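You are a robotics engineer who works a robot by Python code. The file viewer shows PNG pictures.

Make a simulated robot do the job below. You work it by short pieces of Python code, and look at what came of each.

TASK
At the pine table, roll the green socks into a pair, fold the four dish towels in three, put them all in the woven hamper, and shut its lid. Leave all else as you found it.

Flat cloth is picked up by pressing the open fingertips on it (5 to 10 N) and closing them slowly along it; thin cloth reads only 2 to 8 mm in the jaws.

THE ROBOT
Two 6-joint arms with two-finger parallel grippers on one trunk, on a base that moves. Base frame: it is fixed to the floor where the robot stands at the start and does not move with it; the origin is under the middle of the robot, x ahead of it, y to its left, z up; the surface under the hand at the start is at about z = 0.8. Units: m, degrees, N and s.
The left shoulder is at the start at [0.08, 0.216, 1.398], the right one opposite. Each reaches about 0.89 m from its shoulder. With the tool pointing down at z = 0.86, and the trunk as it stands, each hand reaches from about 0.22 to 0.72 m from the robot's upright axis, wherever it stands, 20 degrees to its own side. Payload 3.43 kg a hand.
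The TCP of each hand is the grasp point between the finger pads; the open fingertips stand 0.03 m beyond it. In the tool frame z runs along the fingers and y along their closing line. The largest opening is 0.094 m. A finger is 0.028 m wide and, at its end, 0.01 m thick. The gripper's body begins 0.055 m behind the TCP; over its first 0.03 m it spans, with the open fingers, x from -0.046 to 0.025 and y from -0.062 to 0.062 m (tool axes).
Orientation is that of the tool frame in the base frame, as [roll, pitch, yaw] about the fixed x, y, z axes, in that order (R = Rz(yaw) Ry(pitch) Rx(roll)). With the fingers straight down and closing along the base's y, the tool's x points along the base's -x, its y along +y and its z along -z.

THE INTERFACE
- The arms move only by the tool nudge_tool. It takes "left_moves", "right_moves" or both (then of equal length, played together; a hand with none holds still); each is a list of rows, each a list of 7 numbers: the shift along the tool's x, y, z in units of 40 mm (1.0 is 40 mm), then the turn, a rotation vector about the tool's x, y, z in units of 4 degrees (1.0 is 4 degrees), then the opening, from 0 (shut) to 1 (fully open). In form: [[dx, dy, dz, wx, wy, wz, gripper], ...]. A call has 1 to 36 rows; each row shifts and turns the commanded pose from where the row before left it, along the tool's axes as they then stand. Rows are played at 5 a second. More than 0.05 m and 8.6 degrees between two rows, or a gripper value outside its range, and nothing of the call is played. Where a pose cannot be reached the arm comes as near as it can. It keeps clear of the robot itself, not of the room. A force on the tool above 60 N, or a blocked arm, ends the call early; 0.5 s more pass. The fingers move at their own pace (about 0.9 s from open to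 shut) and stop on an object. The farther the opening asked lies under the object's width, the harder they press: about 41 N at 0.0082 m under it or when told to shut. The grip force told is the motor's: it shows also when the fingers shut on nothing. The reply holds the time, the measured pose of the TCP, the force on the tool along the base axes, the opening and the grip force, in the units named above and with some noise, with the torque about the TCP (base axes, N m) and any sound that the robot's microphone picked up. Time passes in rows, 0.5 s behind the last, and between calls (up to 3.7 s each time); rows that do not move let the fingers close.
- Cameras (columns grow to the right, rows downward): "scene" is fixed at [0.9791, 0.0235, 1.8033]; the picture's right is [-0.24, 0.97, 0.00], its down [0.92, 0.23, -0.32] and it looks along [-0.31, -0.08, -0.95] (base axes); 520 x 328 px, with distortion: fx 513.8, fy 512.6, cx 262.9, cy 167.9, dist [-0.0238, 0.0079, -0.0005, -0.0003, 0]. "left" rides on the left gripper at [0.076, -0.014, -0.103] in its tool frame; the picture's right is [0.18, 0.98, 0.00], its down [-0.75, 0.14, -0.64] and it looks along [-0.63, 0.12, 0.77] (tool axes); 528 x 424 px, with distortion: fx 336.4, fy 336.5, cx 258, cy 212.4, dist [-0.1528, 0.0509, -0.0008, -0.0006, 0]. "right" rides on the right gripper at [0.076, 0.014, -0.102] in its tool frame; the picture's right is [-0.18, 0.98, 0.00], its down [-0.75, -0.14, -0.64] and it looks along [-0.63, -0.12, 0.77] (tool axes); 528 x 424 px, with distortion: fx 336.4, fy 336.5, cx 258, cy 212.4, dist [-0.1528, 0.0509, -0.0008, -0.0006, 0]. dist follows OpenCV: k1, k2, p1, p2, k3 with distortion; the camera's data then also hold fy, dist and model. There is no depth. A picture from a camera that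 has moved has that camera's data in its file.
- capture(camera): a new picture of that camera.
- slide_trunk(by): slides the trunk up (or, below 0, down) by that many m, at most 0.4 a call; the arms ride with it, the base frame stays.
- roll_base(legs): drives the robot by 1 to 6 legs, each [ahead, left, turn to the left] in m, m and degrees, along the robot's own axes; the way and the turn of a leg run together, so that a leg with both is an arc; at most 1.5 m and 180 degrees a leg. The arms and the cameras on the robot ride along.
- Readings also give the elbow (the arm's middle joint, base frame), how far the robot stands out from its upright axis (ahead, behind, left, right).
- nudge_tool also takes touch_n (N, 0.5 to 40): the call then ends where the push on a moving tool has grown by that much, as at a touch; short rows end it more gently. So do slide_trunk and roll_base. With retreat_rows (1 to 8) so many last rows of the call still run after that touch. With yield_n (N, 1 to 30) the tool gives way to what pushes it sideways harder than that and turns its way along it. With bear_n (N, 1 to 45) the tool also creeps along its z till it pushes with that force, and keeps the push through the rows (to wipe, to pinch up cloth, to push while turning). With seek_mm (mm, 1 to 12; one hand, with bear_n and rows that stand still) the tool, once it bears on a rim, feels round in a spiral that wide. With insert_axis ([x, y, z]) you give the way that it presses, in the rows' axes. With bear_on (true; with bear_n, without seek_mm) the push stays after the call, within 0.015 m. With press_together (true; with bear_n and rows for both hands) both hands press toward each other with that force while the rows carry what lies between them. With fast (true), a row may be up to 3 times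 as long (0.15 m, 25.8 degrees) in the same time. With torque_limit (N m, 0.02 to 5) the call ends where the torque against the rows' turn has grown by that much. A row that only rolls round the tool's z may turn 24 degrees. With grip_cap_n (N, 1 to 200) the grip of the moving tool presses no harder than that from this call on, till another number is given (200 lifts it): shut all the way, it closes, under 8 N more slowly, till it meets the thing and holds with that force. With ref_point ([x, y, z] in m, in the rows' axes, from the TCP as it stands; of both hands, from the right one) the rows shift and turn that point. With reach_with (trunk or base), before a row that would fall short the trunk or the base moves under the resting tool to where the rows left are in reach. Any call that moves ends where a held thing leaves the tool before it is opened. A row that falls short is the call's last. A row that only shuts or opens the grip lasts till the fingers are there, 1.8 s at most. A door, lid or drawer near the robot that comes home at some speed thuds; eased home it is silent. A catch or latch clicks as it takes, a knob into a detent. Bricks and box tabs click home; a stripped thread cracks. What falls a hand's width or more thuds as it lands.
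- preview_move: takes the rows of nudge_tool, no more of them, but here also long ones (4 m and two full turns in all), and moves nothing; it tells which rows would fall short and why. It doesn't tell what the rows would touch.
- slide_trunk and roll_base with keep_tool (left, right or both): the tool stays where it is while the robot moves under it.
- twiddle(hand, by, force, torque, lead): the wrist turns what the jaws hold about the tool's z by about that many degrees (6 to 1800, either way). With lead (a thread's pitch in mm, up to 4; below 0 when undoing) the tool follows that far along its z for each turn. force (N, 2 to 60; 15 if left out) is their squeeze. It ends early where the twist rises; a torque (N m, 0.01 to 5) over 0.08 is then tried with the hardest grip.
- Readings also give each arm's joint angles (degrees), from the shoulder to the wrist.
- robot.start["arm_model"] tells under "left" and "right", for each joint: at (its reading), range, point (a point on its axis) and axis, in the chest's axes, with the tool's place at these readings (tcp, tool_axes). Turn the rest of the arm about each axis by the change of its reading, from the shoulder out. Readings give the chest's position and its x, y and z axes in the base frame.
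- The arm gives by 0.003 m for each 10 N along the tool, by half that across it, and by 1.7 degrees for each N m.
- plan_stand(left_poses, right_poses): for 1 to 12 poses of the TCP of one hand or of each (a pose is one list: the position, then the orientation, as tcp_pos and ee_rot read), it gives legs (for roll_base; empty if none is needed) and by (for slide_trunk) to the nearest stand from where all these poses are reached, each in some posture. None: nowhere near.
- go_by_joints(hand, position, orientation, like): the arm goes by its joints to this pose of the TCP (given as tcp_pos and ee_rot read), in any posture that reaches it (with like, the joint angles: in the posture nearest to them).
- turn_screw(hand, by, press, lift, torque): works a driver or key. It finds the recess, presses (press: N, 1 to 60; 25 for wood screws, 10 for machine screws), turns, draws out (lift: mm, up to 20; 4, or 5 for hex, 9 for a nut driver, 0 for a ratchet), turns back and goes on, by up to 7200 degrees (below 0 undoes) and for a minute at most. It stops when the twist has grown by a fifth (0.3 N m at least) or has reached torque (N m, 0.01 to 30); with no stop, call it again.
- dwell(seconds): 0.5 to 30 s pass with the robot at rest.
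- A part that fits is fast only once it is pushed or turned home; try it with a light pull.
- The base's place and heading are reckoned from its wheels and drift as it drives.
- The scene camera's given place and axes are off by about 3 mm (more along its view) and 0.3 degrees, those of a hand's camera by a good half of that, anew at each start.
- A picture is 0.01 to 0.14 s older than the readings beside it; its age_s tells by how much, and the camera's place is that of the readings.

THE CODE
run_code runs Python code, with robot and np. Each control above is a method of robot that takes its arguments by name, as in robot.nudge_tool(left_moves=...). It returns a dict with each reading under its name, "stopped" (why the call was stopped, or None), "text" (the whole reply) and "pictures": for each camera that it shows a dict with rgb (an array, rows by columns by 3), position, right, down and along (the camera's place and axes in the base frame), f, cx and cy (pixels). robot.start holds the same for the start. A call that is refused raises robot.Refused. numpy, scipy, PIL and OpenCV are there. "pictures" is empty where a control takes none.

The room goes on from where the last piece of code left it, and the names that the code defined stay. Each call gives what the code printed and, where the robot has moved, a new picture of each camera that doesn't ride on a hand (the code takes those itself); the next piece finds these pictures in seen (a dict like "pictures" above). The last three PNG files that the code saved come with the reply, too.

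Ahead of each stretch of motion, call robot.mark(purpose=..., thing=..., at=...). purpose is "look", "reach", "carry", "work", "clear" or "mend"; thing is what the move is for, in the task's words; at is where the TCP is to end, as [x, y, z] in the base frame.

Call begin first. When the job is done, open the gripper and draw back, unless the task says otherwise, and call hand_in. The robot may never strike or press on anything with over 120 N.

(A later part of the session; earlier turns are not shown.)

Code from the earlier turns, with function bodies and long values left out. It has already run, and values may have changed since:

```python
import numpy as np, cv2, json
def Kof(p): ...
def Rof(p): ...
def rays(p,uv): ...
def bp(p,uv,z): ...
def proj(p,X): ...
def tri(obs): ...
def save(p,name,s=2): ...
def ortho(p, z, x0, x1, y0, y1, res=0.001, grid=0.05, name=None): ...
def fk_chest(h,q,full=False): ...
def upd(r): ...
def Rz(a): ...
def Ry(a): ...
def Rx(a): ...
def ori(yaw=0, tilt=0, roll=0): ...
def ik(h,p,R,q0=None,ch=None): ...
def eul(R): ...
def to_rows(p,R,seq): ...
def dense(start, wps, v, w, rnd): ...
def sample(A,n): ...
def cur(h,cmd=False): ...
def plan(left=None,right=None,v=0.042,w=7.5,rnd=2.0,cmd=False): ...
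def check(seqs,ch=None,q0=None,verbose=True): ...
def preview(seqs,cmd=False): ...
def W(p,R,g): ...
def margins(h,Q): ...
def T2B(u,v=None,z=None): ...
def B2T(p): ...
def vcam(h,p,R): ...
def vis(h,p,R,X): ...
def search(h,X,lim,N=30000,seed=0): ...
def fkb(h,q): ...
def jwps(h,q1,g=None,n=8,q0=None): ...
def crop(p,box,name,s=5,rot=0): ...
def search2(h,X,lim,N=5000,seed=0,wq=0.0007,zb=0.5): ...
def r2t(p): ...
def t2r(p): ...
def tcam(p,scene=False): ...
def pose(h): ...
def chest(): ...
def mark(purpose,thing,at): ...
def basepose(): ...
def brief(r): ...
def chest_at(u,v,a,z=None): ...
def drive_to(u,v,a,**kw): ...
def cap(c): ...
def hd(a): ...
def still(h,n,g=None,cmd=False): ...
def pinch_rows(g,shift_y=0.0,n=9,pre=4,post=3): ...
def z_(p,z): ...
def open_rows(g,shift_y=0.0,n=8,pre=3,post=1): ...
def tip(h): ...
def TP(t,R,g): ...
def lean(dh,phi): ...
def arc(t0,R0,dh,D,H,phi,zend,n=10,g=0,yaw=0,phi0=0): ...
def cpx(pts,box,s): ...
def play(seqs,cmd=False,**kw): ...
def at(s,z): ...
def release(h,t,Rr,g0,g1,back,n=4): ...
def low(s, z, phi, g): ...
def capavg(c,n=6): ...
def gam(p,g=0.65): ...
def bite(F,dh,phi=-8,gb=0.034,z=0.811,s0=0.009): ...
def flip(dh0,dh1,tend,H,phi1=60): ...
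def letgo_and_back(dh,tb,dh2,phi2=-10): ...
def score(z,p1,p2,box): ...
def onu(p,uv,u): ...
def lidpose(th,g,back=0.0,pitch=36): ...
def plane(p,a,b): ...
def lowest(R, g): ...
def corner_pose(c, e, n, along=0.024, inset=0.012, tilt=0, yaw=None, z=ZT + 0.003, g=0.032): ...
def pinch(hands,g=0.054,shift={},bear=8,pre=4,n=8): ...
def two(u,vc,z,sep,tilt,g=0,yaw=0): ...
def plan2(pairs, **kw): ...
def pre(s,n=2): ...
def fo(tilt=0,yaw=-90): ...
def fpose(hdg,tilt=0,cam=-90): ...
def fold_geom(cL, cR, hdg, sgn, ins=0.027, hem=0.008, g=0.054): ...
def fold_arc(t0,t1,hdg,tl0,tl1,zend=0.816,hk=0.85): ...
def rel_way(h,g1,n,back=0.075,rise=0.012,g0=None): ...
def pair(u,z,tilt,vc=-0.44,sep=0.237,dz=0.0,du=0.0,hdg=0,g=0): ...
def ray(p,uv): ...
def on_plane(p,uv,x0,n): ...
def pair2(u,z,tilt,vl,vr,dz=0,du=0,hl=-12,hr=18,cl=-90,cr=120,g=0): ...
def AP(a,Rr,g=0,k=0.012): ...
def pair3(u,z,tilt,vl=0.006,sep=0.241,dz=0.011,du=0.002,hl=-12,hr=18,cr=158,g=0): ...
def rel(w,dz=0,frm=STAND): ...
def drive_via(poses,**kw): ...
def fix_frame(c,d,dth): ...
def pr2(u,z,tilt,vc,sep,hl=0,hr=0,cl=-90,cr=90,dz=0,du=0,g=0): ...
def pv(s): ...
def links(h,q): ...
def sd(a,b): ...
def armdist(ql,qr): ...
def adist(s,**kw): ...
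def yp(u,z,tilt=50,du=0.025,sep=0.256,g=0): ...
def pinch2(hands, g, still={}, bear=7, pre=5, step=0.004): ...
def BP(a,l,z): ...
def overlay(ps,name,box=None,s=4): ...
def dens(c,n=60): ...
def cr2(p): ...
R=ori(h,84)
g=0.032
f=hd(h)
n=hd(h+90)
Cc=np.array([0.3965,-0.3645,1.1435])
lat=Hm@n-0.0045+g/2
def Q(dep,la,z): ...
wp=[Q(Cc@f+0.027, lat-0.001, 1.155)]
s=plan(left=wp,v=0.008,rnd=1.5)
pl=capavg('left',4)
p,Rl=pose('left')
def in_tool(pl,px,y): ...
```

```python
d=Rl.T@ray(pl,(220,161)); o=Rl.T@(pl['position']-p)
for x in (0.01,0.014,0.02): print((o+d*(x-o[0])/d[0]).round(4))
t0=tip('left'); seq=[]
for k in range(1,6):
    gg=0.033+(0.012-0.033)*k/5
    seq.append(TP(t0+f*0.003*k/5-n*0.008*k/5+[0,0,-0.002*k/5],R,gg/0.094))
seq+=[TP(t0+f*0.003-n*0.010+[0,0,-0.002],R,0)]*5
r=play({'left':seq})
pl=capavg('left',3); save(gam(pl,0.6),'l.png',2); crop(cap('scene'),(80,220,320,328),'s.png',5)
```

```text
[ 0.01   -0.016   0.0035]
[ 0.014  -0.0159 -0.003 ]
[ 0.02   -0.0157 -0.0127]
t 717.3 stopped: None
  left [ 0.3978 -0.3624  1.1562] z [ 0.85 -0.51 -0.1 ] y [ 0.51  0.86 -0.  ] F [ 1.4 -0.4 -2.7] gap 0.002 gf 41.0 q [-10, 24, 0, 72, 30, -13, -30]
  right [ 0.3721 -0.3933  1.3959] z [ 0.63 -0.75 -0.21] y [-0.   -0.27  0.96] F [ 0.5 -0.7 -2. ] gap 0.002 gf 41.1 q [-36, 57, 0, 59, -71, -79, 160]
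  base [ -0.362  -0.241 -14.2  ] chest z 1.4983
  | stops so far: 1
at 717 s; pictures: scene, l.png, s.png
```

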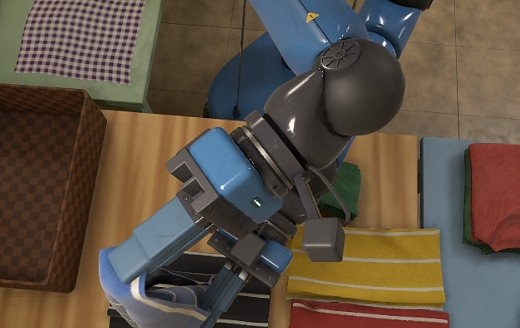

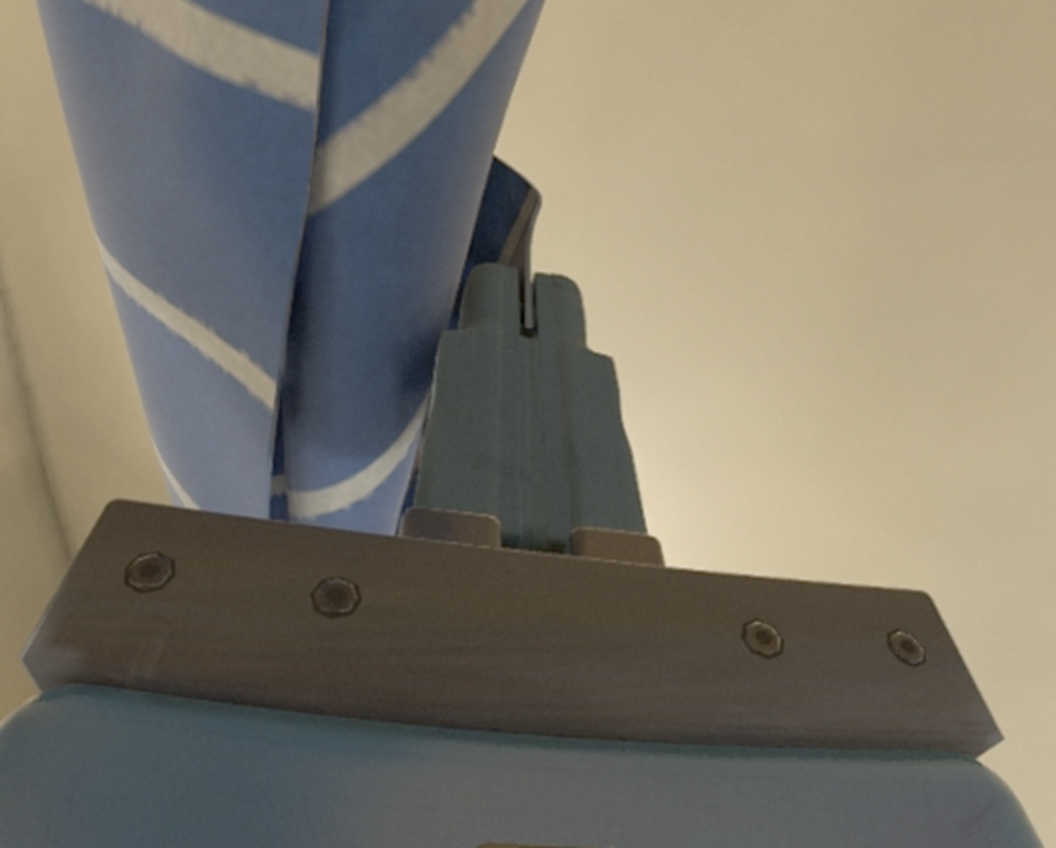

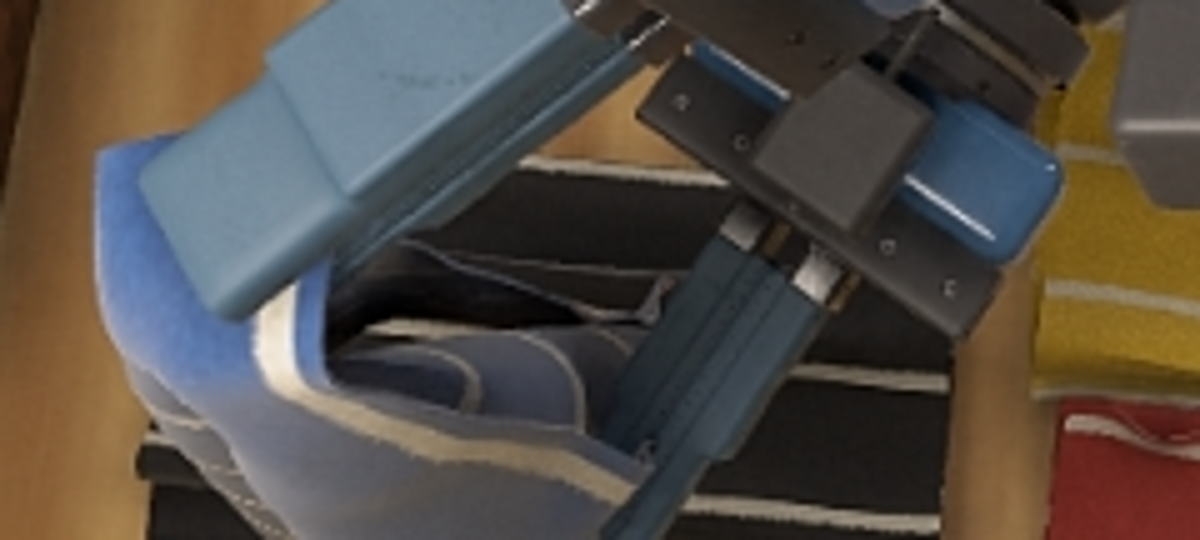

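```python
vc=-0.42
print(tip('left'),tip('right'))
pairs=[(TP([0.395,-0.315,1.195],fpose(-22,74,-30),0),TP([0.375,-0.455,1.375],fpose(-30,68,-97),0)),
       (TP([0.345,-0.290,1.262],fpose(-10,61,-62),0),TP([0.335,-0.505,1.340],fpose(-2,55,-93),0)),
       (TP([0.285,vc+0.119,1.285],fpose(0,50,-90),0),TP([0.285,vc-0.119,1.285],fpose(28,46,-90),0))]
s=plan2(pairs,v=0.022,w=6)
check(s); print(adist(s)); print(pv(s))
print([round(float(np.linalg.norm((a[0]+0.03*a[1][:,2])-(b[0]+0.03*b[1][:,2]))),3) for a,b in zip(s['left'],s['right'])])
```

```text
[ 0.4234 -0.3778  1.1532] [ 0.3909 -0.4158  1.3896]
left 18 rows; worst err 0.0000 at 16 qmin [ -22.   18.    0.   74.  -27. -100.  -70.] qmax [ -9.  29.   0. 116.  25. -15. -22.] end [ -22.   29.    0.  116.  -27. -100.  -70.]
right 18 rows; worst err 0.0000 at 13 qmin [ -36.   38.    0.   61.  -69. -100.   61.] qmax [  3.  56.   0. 104.  31. -76. 158.] end [   3.   39.    0.   99.   31. -100.   61.]
[0.221, 0.215, 0.211, 0.208, 0.208, 0.209, 0.21, 0.214, 0.221, 0.229, 0.235, 0.241, 0.244, 0.248, 0.253, 0.258, 0.263, 0.265]
every row is in reach
[0.239, 0.234, 0.229, 0.227, 0.227, 0.227, 0.224, 0.221, 0.22, 0.221, 0.225, 0.228, 0.228, 0.229, 0.23, 0.233, 0.237, 0.238]
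at 717 s; pictures: scene
```

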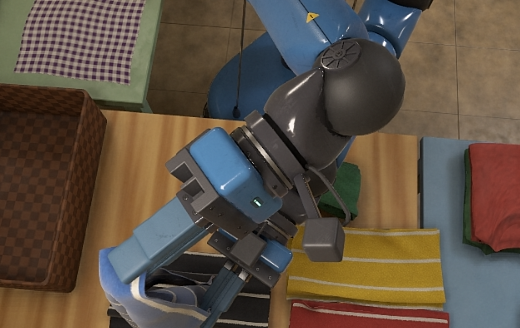

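```python
mark('work','blue dish towel',pairs[-1][1][0])
r=play(s)
save(gam(cap('left'),0.75),'l.png',2); save(gam(cap('right'),0.75),'r.png',2); save(cap('scene'),'s.png',2)
```

```text
t 721.9 stopped: None
  left [ 0.2619 -0.3014  1.3043] z [ 0.76  0.   -0.65] y [ 0.65 -0.    0.76] F [ 0.6 -2.4 -0.6] gap 0.002 gf 40.9 q [-22, 29, 0, 116, -28, -100, -70]
  right [ 0.2654 -0.5492  1.3065] z [ 0.64  0.34 -0.69] y [0.61 0.33 0.72] F [0.5 0.2 0.6] gap 0.002 gf 40.7 q [3, 39, 0, 99, 31, -100, 61]
  base [ -0.362  -0.241 -14.2  ] chest z 1.4983
  | stops so far: 1
at 724 s; pictures: scene, l.png, r.png, s.png
```

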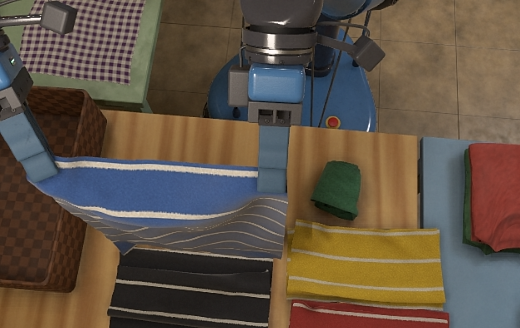

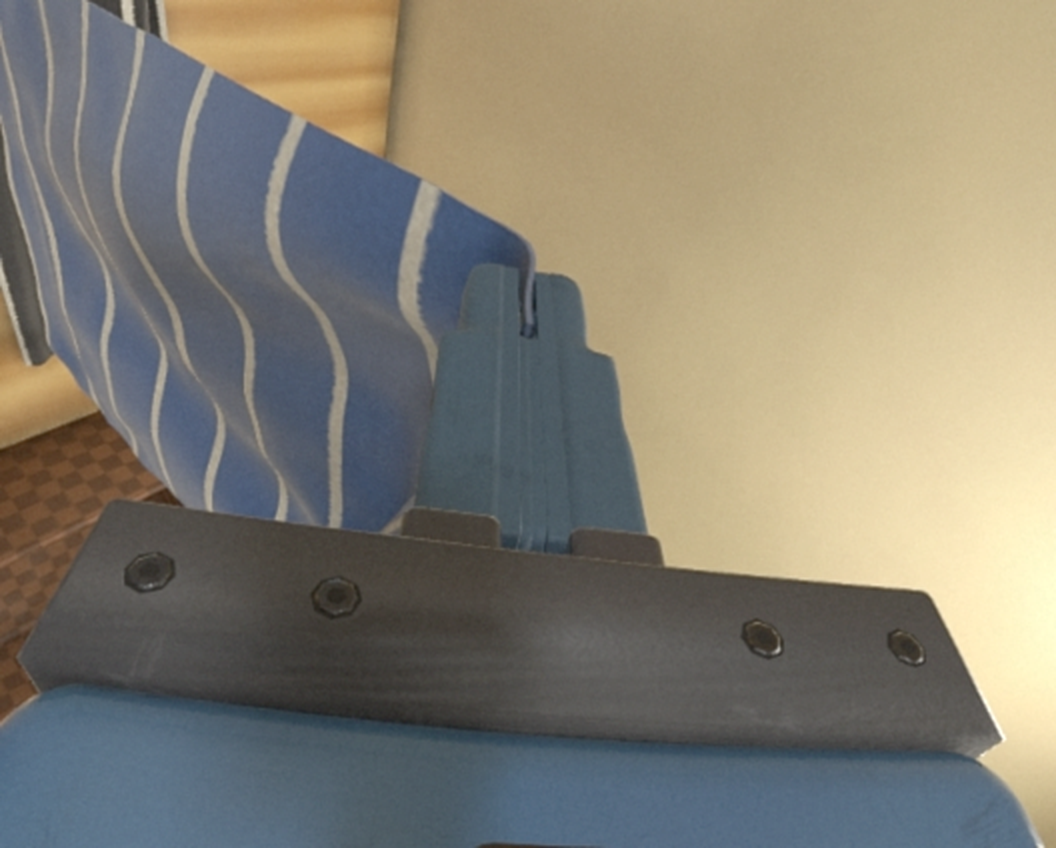

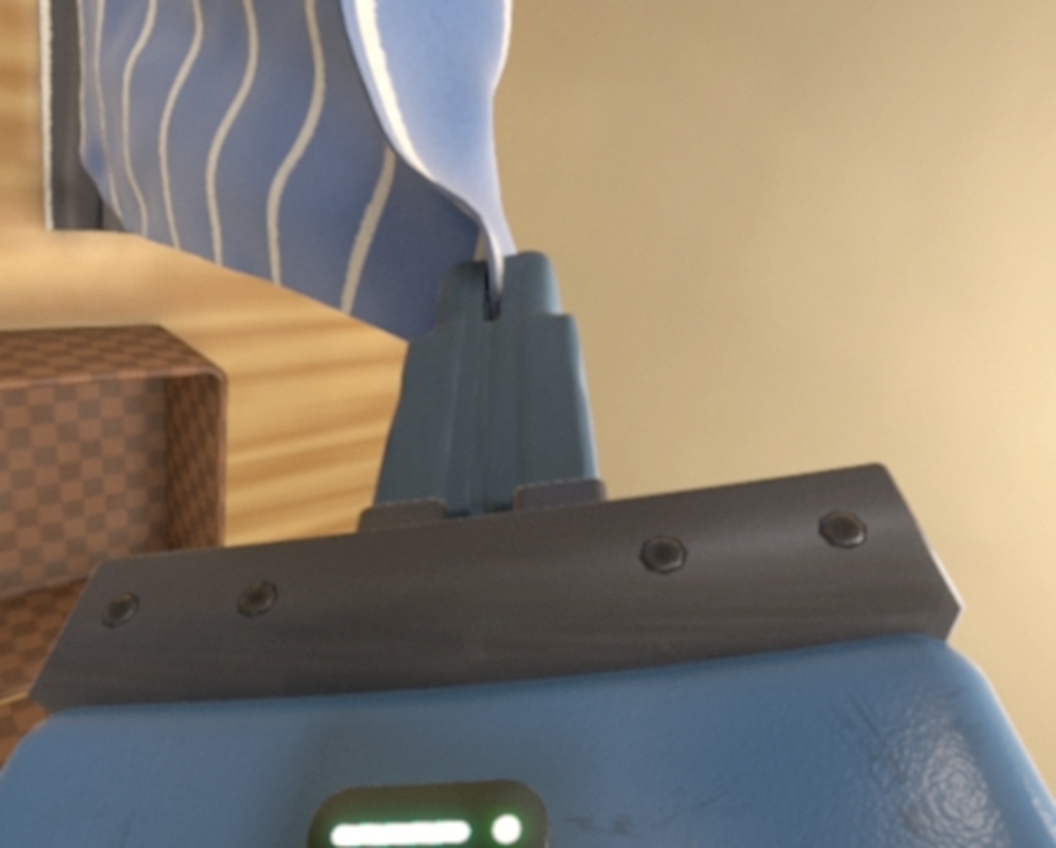

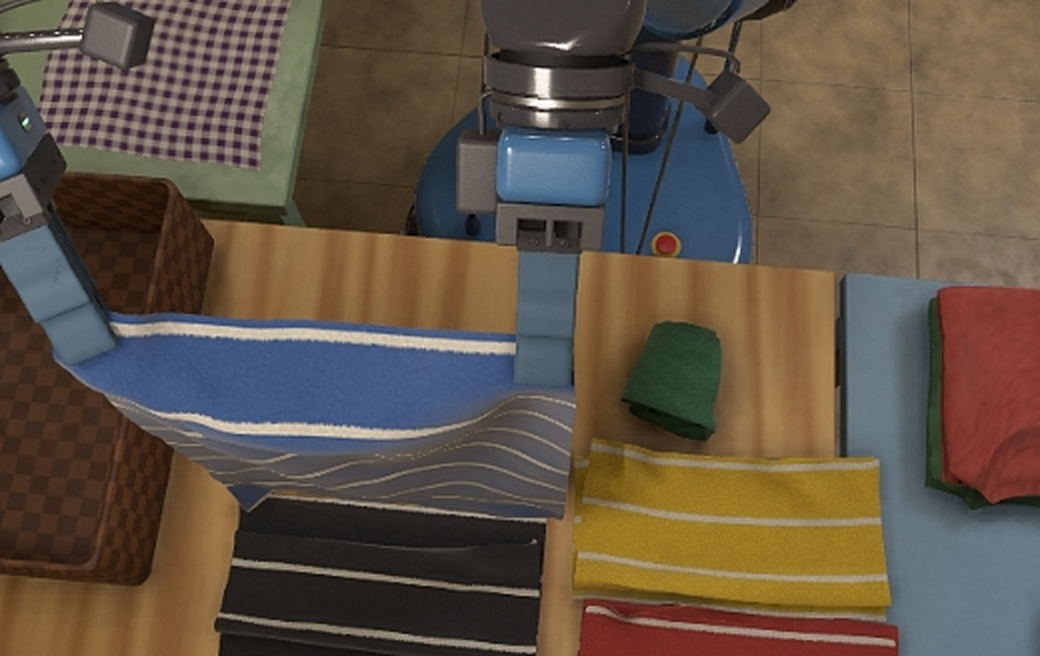

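```python
ps=capavg('scene');pl=capavg('left',3);pr=capavg('right',3)
crop(gam(ps,0.8),(20,140,300,280),'s.png',5)
crop(gam(pr,0.7),(0,0,150,150),'r.png',6)
crop(gam(pl,0.7),(0,0,150,270),'l.png',4)
```

```text
at 724 s; pictures: s.png, r.png, l.png
```

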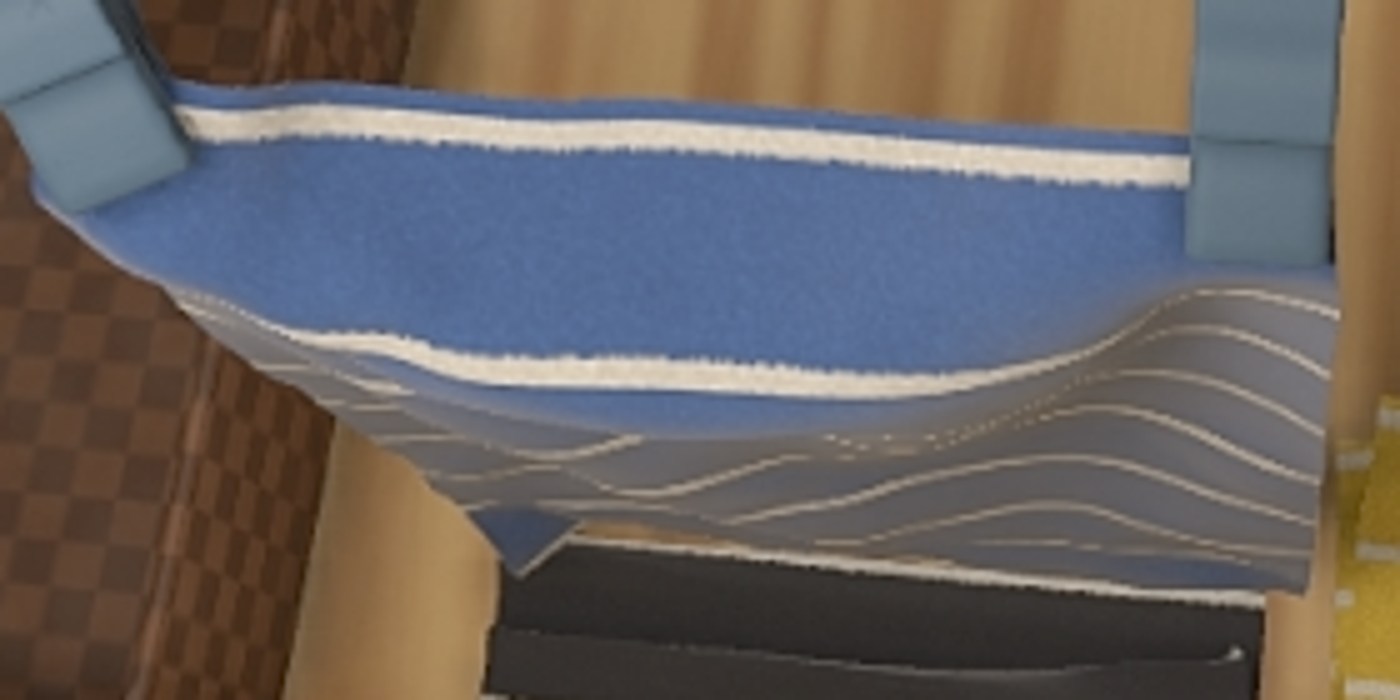

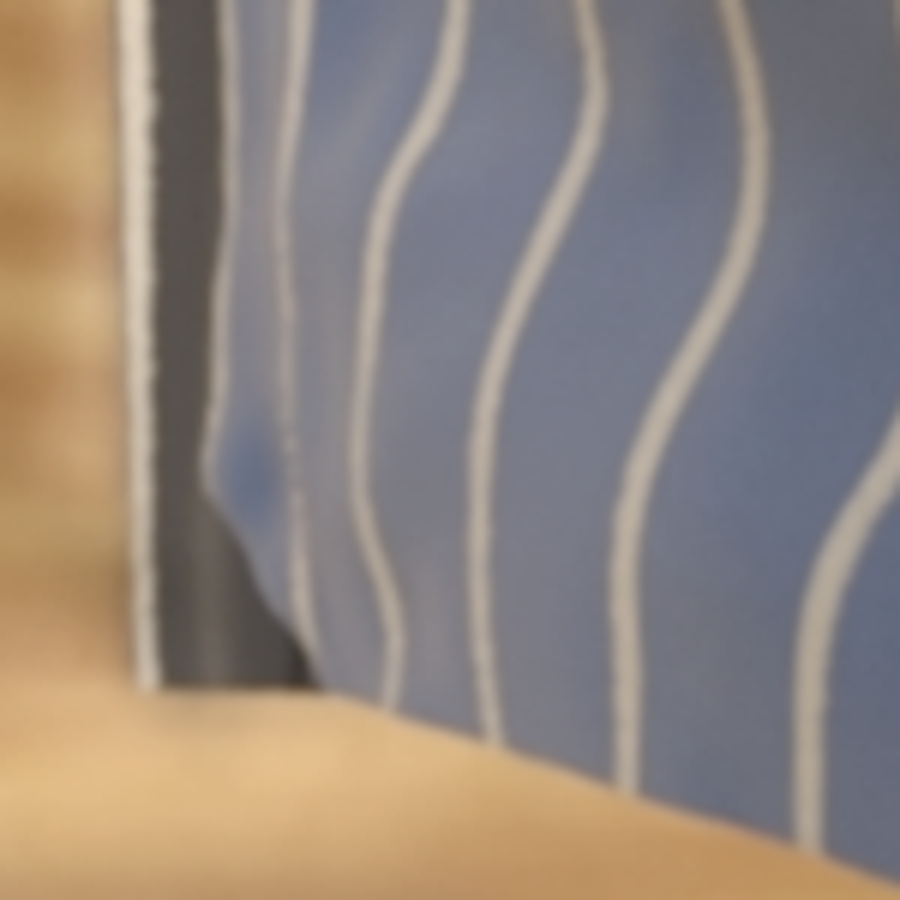

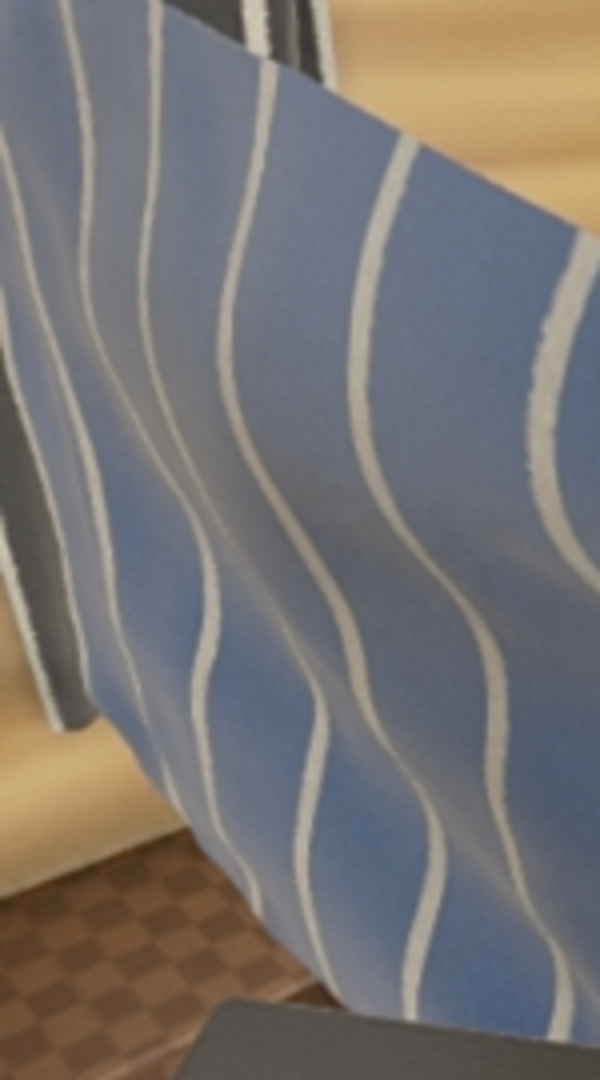

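```python
A1,e=tri([(ps,(114.4,242.4)),(pr,(52.5,111.7))]);print(A1,e)
A2,e=tri([(ps,(136.6,244.4)),(pr,(34.2,80.8))]);print(A2,e)
A3,e=tri([(pl,(22,172)),(pr,(34.2,80.8))]);print(A3,e)
for z in (0.85,0.87,0.89,0.91,0.93): print(z,bp(ps,(124.4,255.4),z),bp(ps,(281,258.6),z))
# stripes on right edge
for sp,rp in [((20+435/5,140+482/5),(390/6,708/6)),((20+385/5,140+443/5),(495/6,745/6)),((20+330/5,140+408/5),(628/6,795/6))]:
    print(tri([(ps,sp),(pr,rp)]))
print(tip('left'),tip('right'))
for px in [(175,82),(320,83),(650,100),(900,115),(1190,133)]:
    print(bp(ps,(20+px[0]/5,140+px[1]/5),1.30))
```

```text
[ 0.2962 -0.5695  0.9089] [0.00018334654666216007, 0.00018334654666236756]
[ 0.2872 -0.5385  0.863 ] [0.0037015839632607564, 0.0037015839632609173]
[ 0.2824 -0.5346  0.8799] [0.0007671891944636108, 0.000767189194463574]
0.85 [[ 0.3093 -0.5645  0.85  ]] [[ 0.2895 -0.2746  0.85  ]]
0.87 [[ 0.312  -0.5588  0.87  ]] [[ 0.2925 -0.2751  0.87  ]]
0.89 [[ 0.3146 -0.5532  0.89  ]] [[ 0.2956 -0.2755  0.89  ]]
0.91 [[ 0.3173 -0.5475  0.91  ]] [[ 0.2987 -0.2759  0.91  ]]
0.93 [[ 0.3199 -0.5419  0.93  ]] [[ 0.3017 -0.2764  0.93  ]]
(array([ 0.296 , -0.5687,  0.9615]), [0.001474392384949577, 0.0014743923849495494])
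(array([ 0.2956, -0.5661,  1.0237]), [0.0013444092047378146, 0.0013444092047375945])
(array([ 0.297 , -0.5647,  1.0798]), [0.0014582921095086722, 0.0014582921095087943])
[ 0.2848 -0.3013  1.2849] [ 0.2844 -0.5391  1.2857]
[[ 0.2732 -0.5278  1.3   ]]
[[ 0.2707 -0.4974  1.3   ]]
[[ 0.2684 -0.428   1.3   ]]
[[ 0.2671 -0.3757  1.3   ]]
[[ 0.2657 -0.3154  1.3   ]]
at 724 s; pictures: none, as the robot has not moved
```

```python
U=0.262; vc=-0.42
def bpz(u,z,tilt=50,sep=0.256,du=-0.006,dz=0.004,hr=26,g=0):
    return TP([u,vc+sep/2,z],fpose(0,tilt,-90),g),TP([u+du,vc-sep/2,z+dz],fpose(hr,tilt-3,-90),g)
pairs=[bpz(U+0.004,1.245,sep=0.253),bpz(U-0.012,1.230),bpz(U-0.019,1.211),bpz(U-0.152,1.080,40),bpz(U+0.002,0.936,48)]
s=plan2(pairs,v=0.017,w=5,rnd=1.2)
check(s); print(min(adist(s))); print(pv(s))
```

```text
left 30 rows; worst err 0.0000 at 2 qmin [-36.  -4.   0.  80. -35. -99. -69.] qmax [-22.  28.   0. 124. -28. -51. -40.] end [-22.   8.   0.  80. -35. -51. -40.]
right 30 rows; worst err 0.0000 at 28 qmin [   3.    3.    0.   65.   27. -100.   32.] qmax [  9.  38.   0. 118.  37. -56.  61.] end [  4.  20.   0.  65.  37. -56.  32.]
0.267
every row is in reach
at 724 s; pictures: scene
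```

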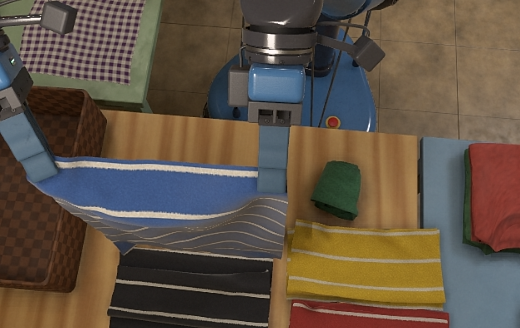

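```python
s=plan2(pairs[:4],v=0.017,w=5,rnd=1.2)
mark('work','blue dish towel',pairs[3][1][0])
r=play(s)
ps=capavg('scene'); ortho(ps,0.803,0.0,0.45,-0.70,-0.15,res=0.0005,name='o.png')
save(gam(cap('left'),0.75),'l.png',2); save(gam(cap('right'),0.75),'r.png',2)
```

```text
t 728.0 stopped: None
  left [ 0.0906 -0.291   1.1025] z [ 0.65 -0.   -0.76] y [ 0.76 -0.    0.65] F [ 2.2 -4.7  1. ] gap 0.002 gf 40.6 q [-37, -4, 0, 124, -30, -92, -47]
  right [ 0.0874 -0.555   1.108 ] z [ 0.54  0.26 -0.8 ] y [0.72 0.35 0.6 ] F [ 1.4 -1.2  0. ] gap 0.002 gf 40.8 q [9, 3, 0, 119, 27, -95, 49]
  base [ -0.362  -0.241 -14.2  ] chest z 1.4982
  | stops so far: 1
at 729 s; pictures: scene, o.png, l.png, r.png
```

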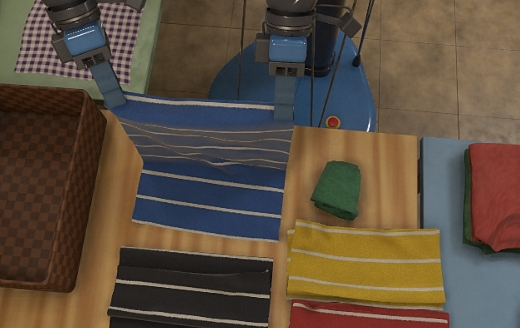

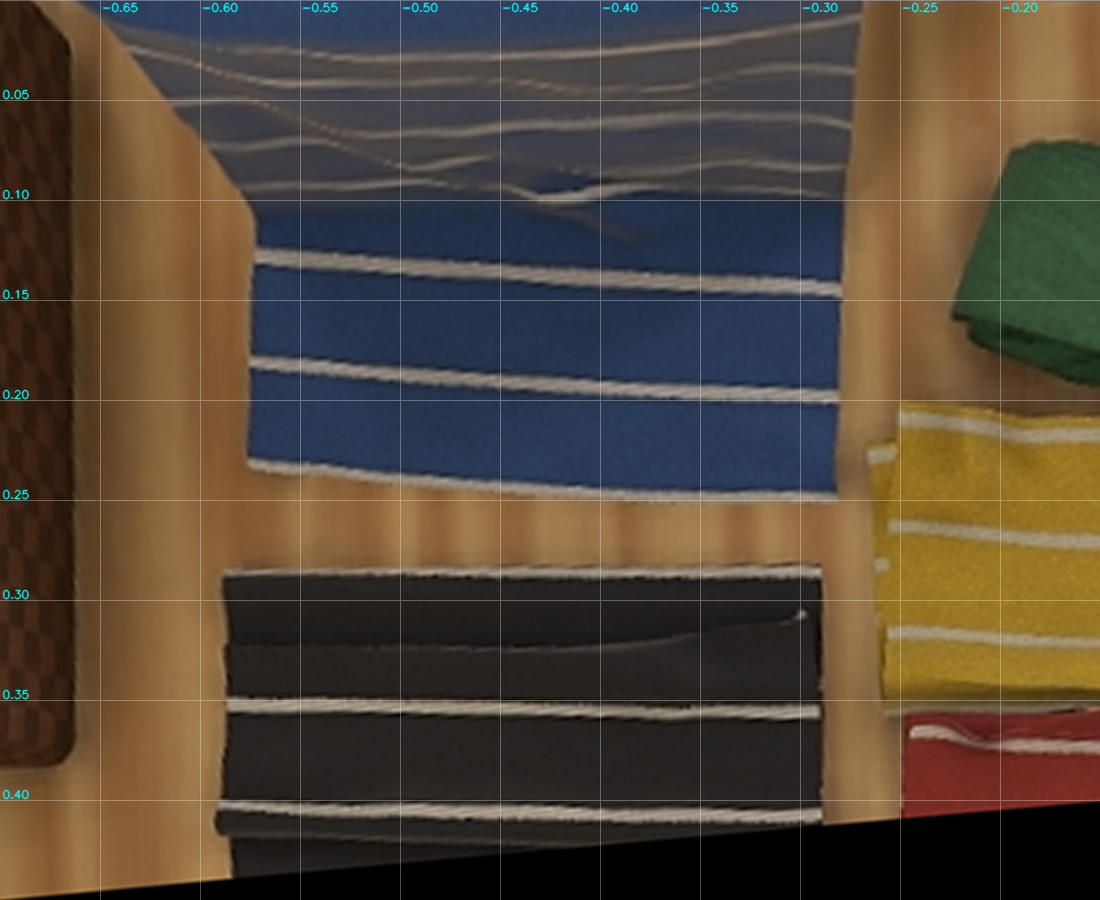

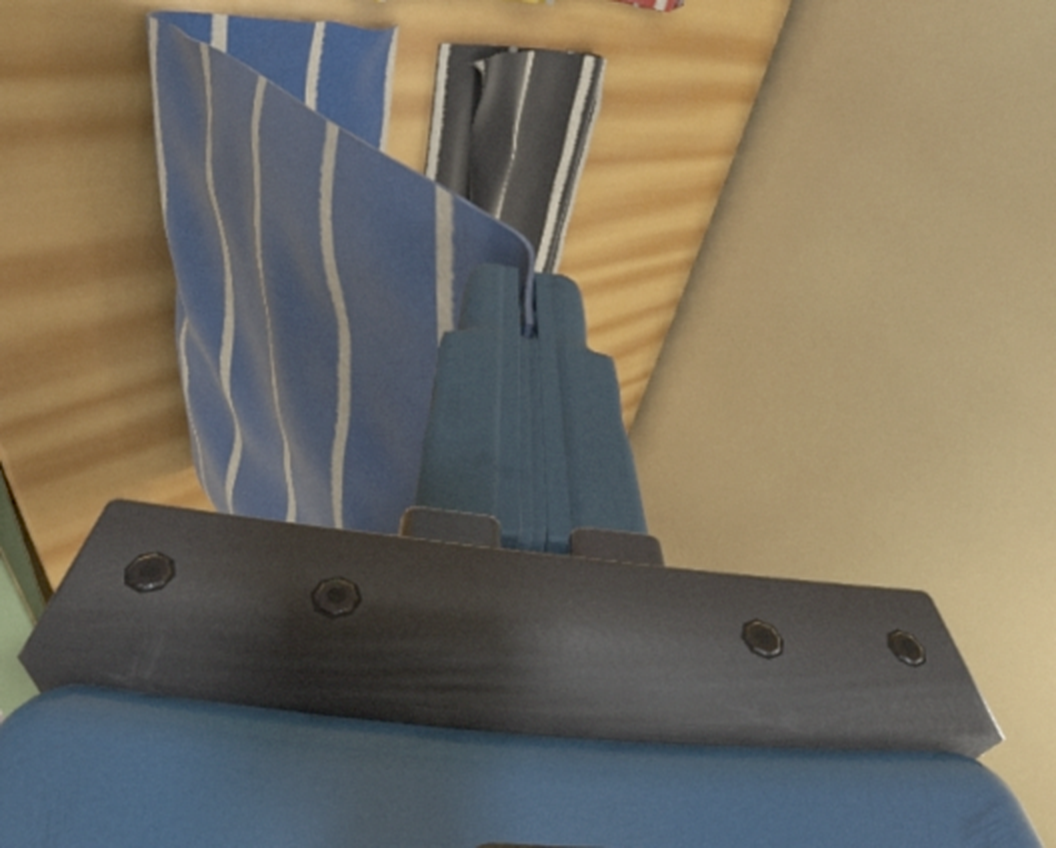

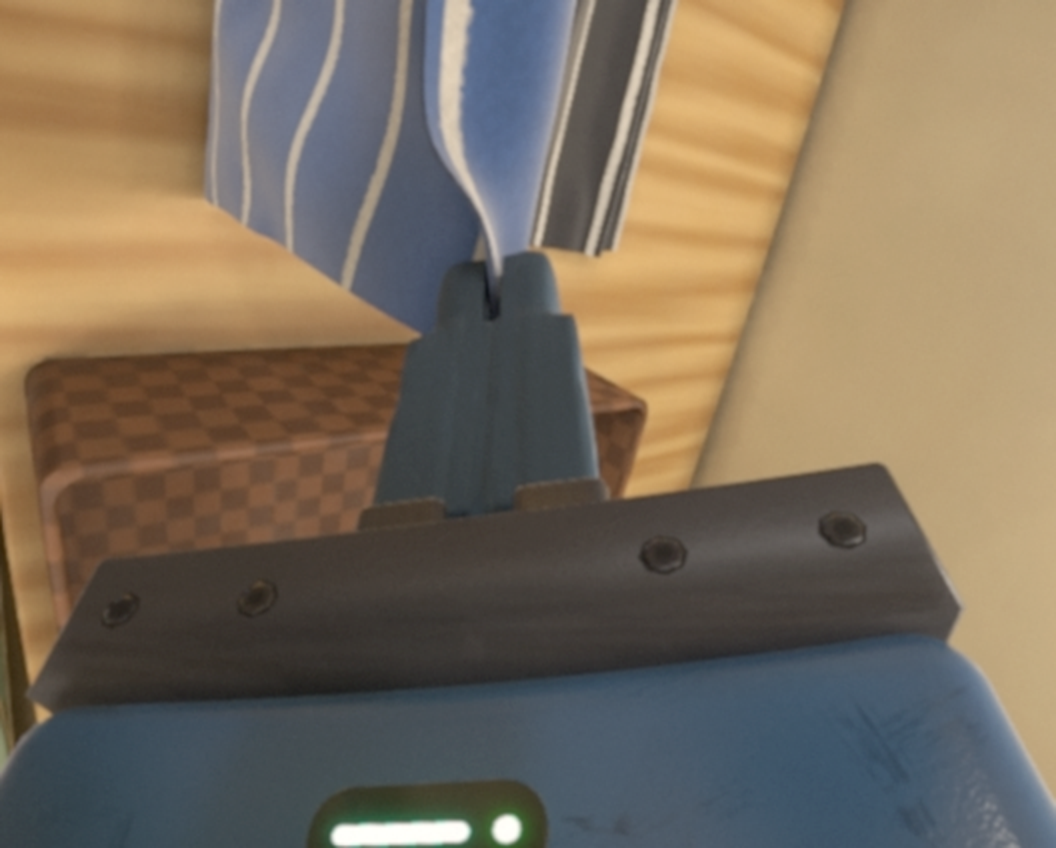

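```python
vc=-0.425; E=0.25
pairs=[bpz(0.17,1.015,45,du=-0.012,sep=0.255),bpz(E+0.008,0.936,50,du=-0.018,sep=0.255)]
s=plan2(pairs,v=0.017,w=5,rnd=1.2)
r=play(s)
ps=capavg('scene'); ortho(ps,0.808,0.0,0.45,-0.70,-0.15,res=0.0005,name='o.png')
pl=capavg('left',3);pr=capavg('right',3)
save(gam(pl,0.75),'l.png',2); save(gam(pr,0.75),'r.png',2)
```

```text
t 732.6 stopped: None
  left [ 0.2358 -0.2981  0.9553] z [ 0.76  0.   -0.64] y [ 0.64 -0.    0.76] F [-0.7 -3.  -0.2] gap 0.002 gf 41.0 q [-24, 7, 0, 79, -38, -51, -37]
  right [ 0.2202 -0.5624  0.961 ] z [ 0.65  0.32 -0.69] y [0.62 0.3  0.73] F [-0.6  0.1  0.3] gap 0.002 gf 41.3 q [6, 17, 0, 69, 39, -57, 30]
  base [ -0.362  -0.241 -14.2  ] chest z 1.4982
  | stops so far: 1
at 733 s; pictures: scene, o.png, l.png, r.png
```

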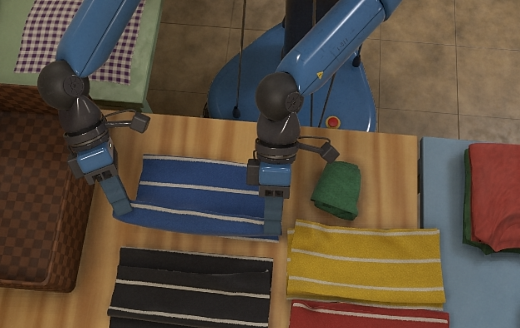

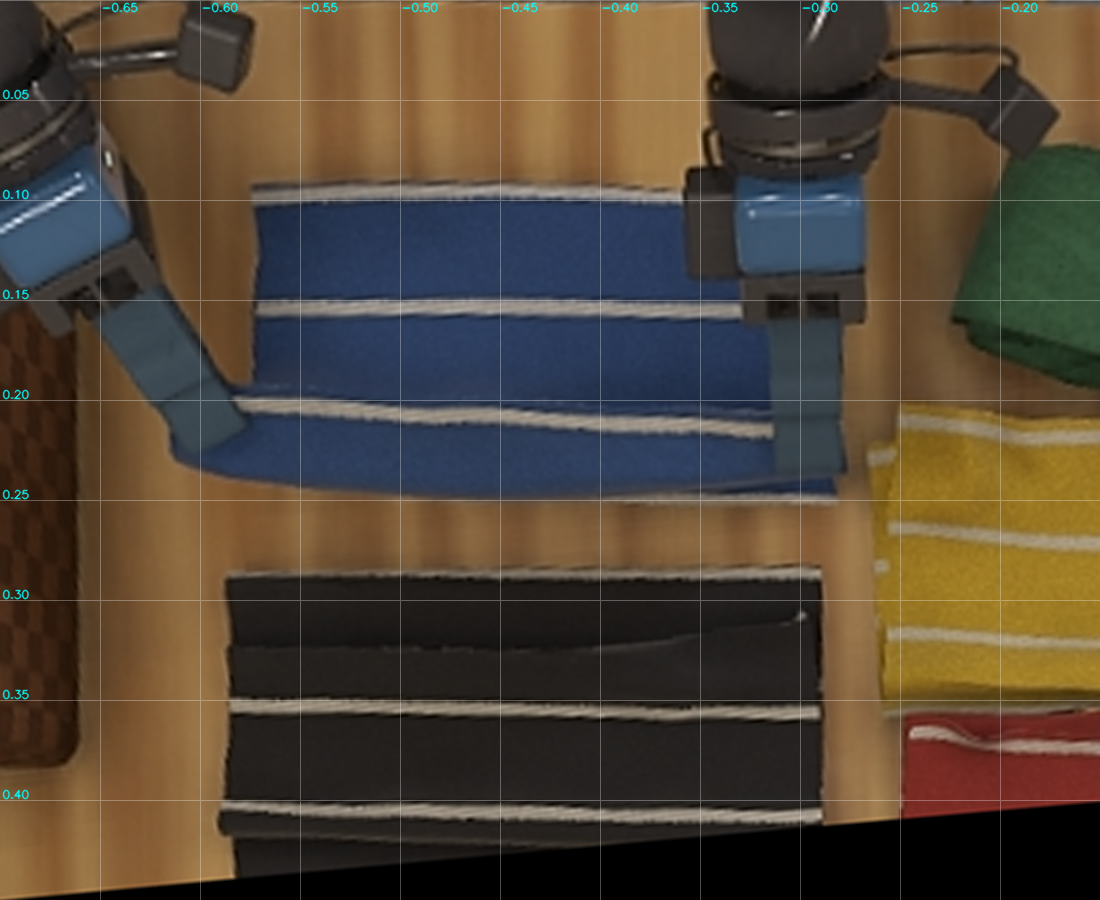

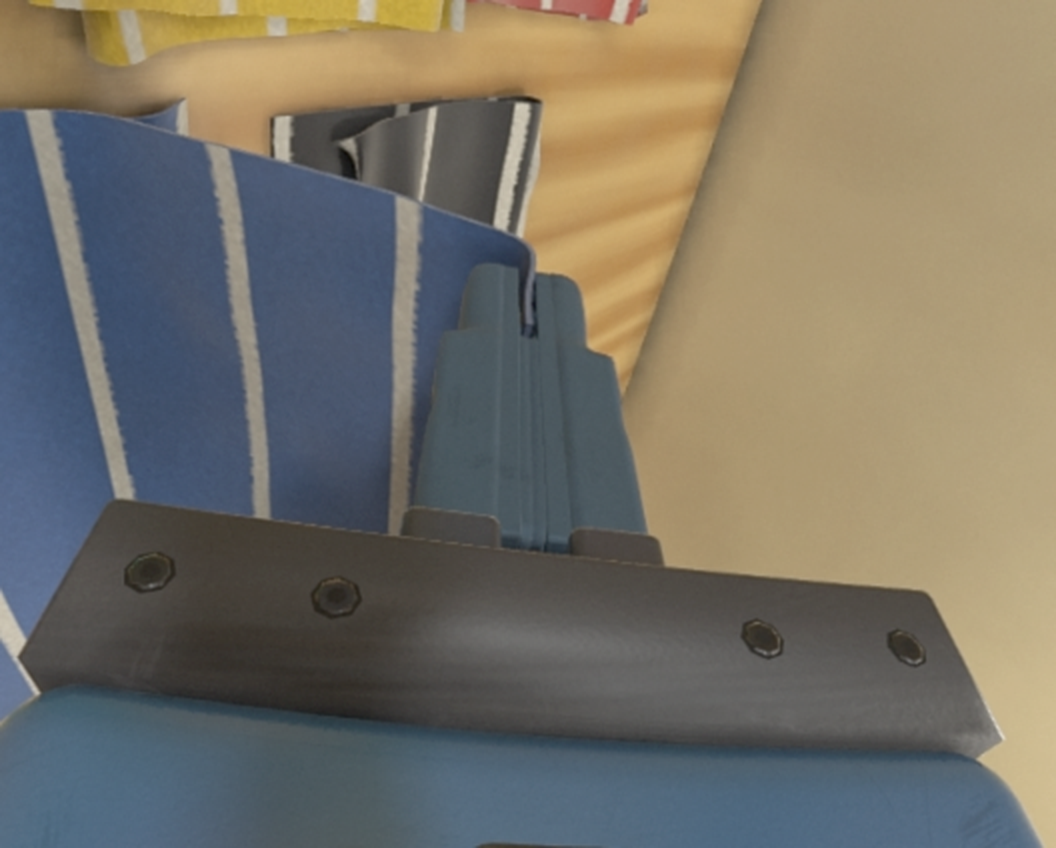

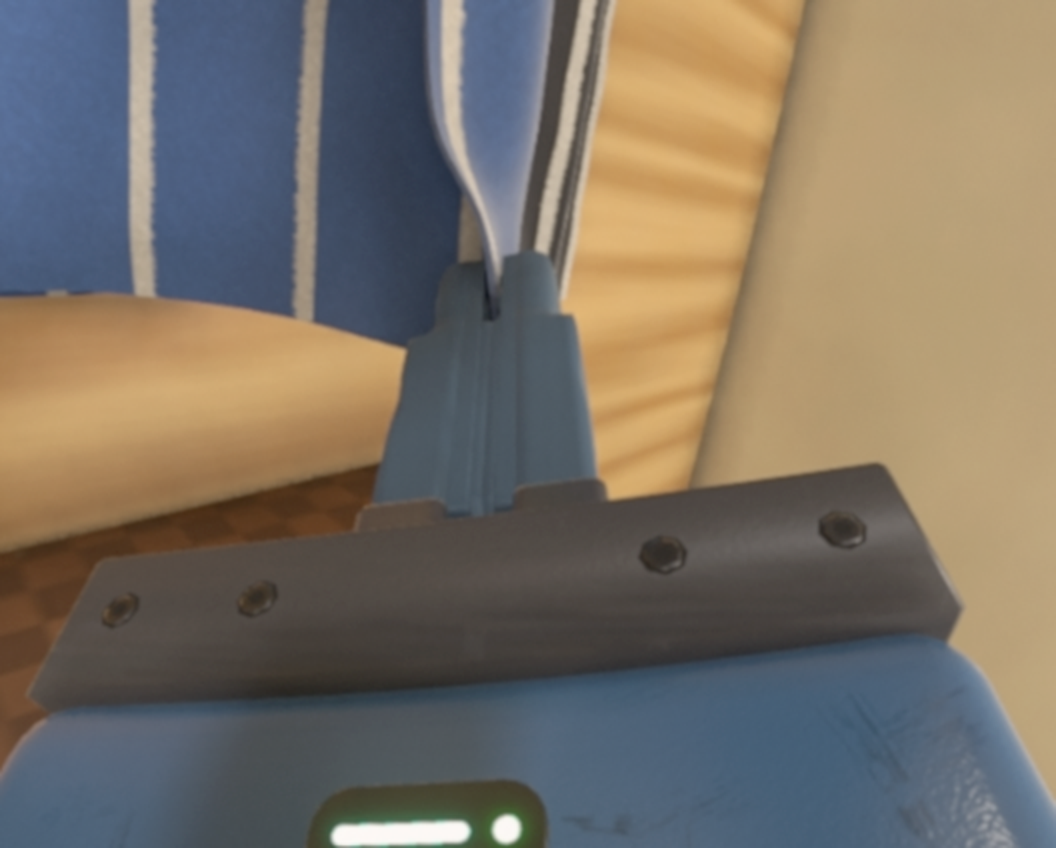

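```python
pairs=[bpz(0.232,0.930,50,du=-0.018,sep=0.255,dz=0.003),bpz(0.146,0.843,51,du=-0.017,sep=0.255,hr=23,dz=0.002),bpz(0.124,0.8235,52,du=-0.016,sep=0.255,hr=22,dz=0.0015)]
s=plan2(pairs,v=0.016,w=5,rnd=1.2)
check(s)
r=play(s)
ps=capavg('scene'); ortho(ps,0.812,0.0,0.45,-0.70,-0.15,res=0.0005,name='o.png')
pl=capavg('left',3);pr=capavg('right',3)
save(gam(pl,0.75),'l.png',2); save(gam(pr,0.75),'r.png',2)
```

```text
left 13 rows; worst err 0.0000 at 11 qmin [-41.  -2.   0.  67. -60. -51. -36.] qmax [-24.   6.   0.  82. -38. -48.   1.] end [-41.  -2.   0.  67. -60. -48.   1.]
right 13 rows; worst err 0.0000 at 11 qmin [  6.   1.   0.  67.  39. -57.   8.] qmax [ 13.  16.   0.  73.  54. -45.  30.] end [ 13.   1.   0.  67.  54. -45.   8.]
t 736.0 stopped: None
  left [ 0.0998 -0.297   0.8412] z [ 0.79 -0.01 -0.61] y [0.61 0.   0.79] F [ 0.7 -3.1  0. ] gap 0.002 gf 41.0 q [-41, -2, 0, 67, -60, -48, 1]
  right [ 0.088  -0.5604  0.8435] z [ 0.7   0.28 -0.65] y [0.61 0.24 0.76] F [ 1.7 -0.4  1.5] gap 0.002 gf 41.0 q [13, 1, 0, 66, 55, -45, 8]
  base [ -0.362  -0.241 -14.2  ] chest z 1.4982
  | stops so far: 1
at 736 s; pictures: scene, o.png, l.png, r.png
```

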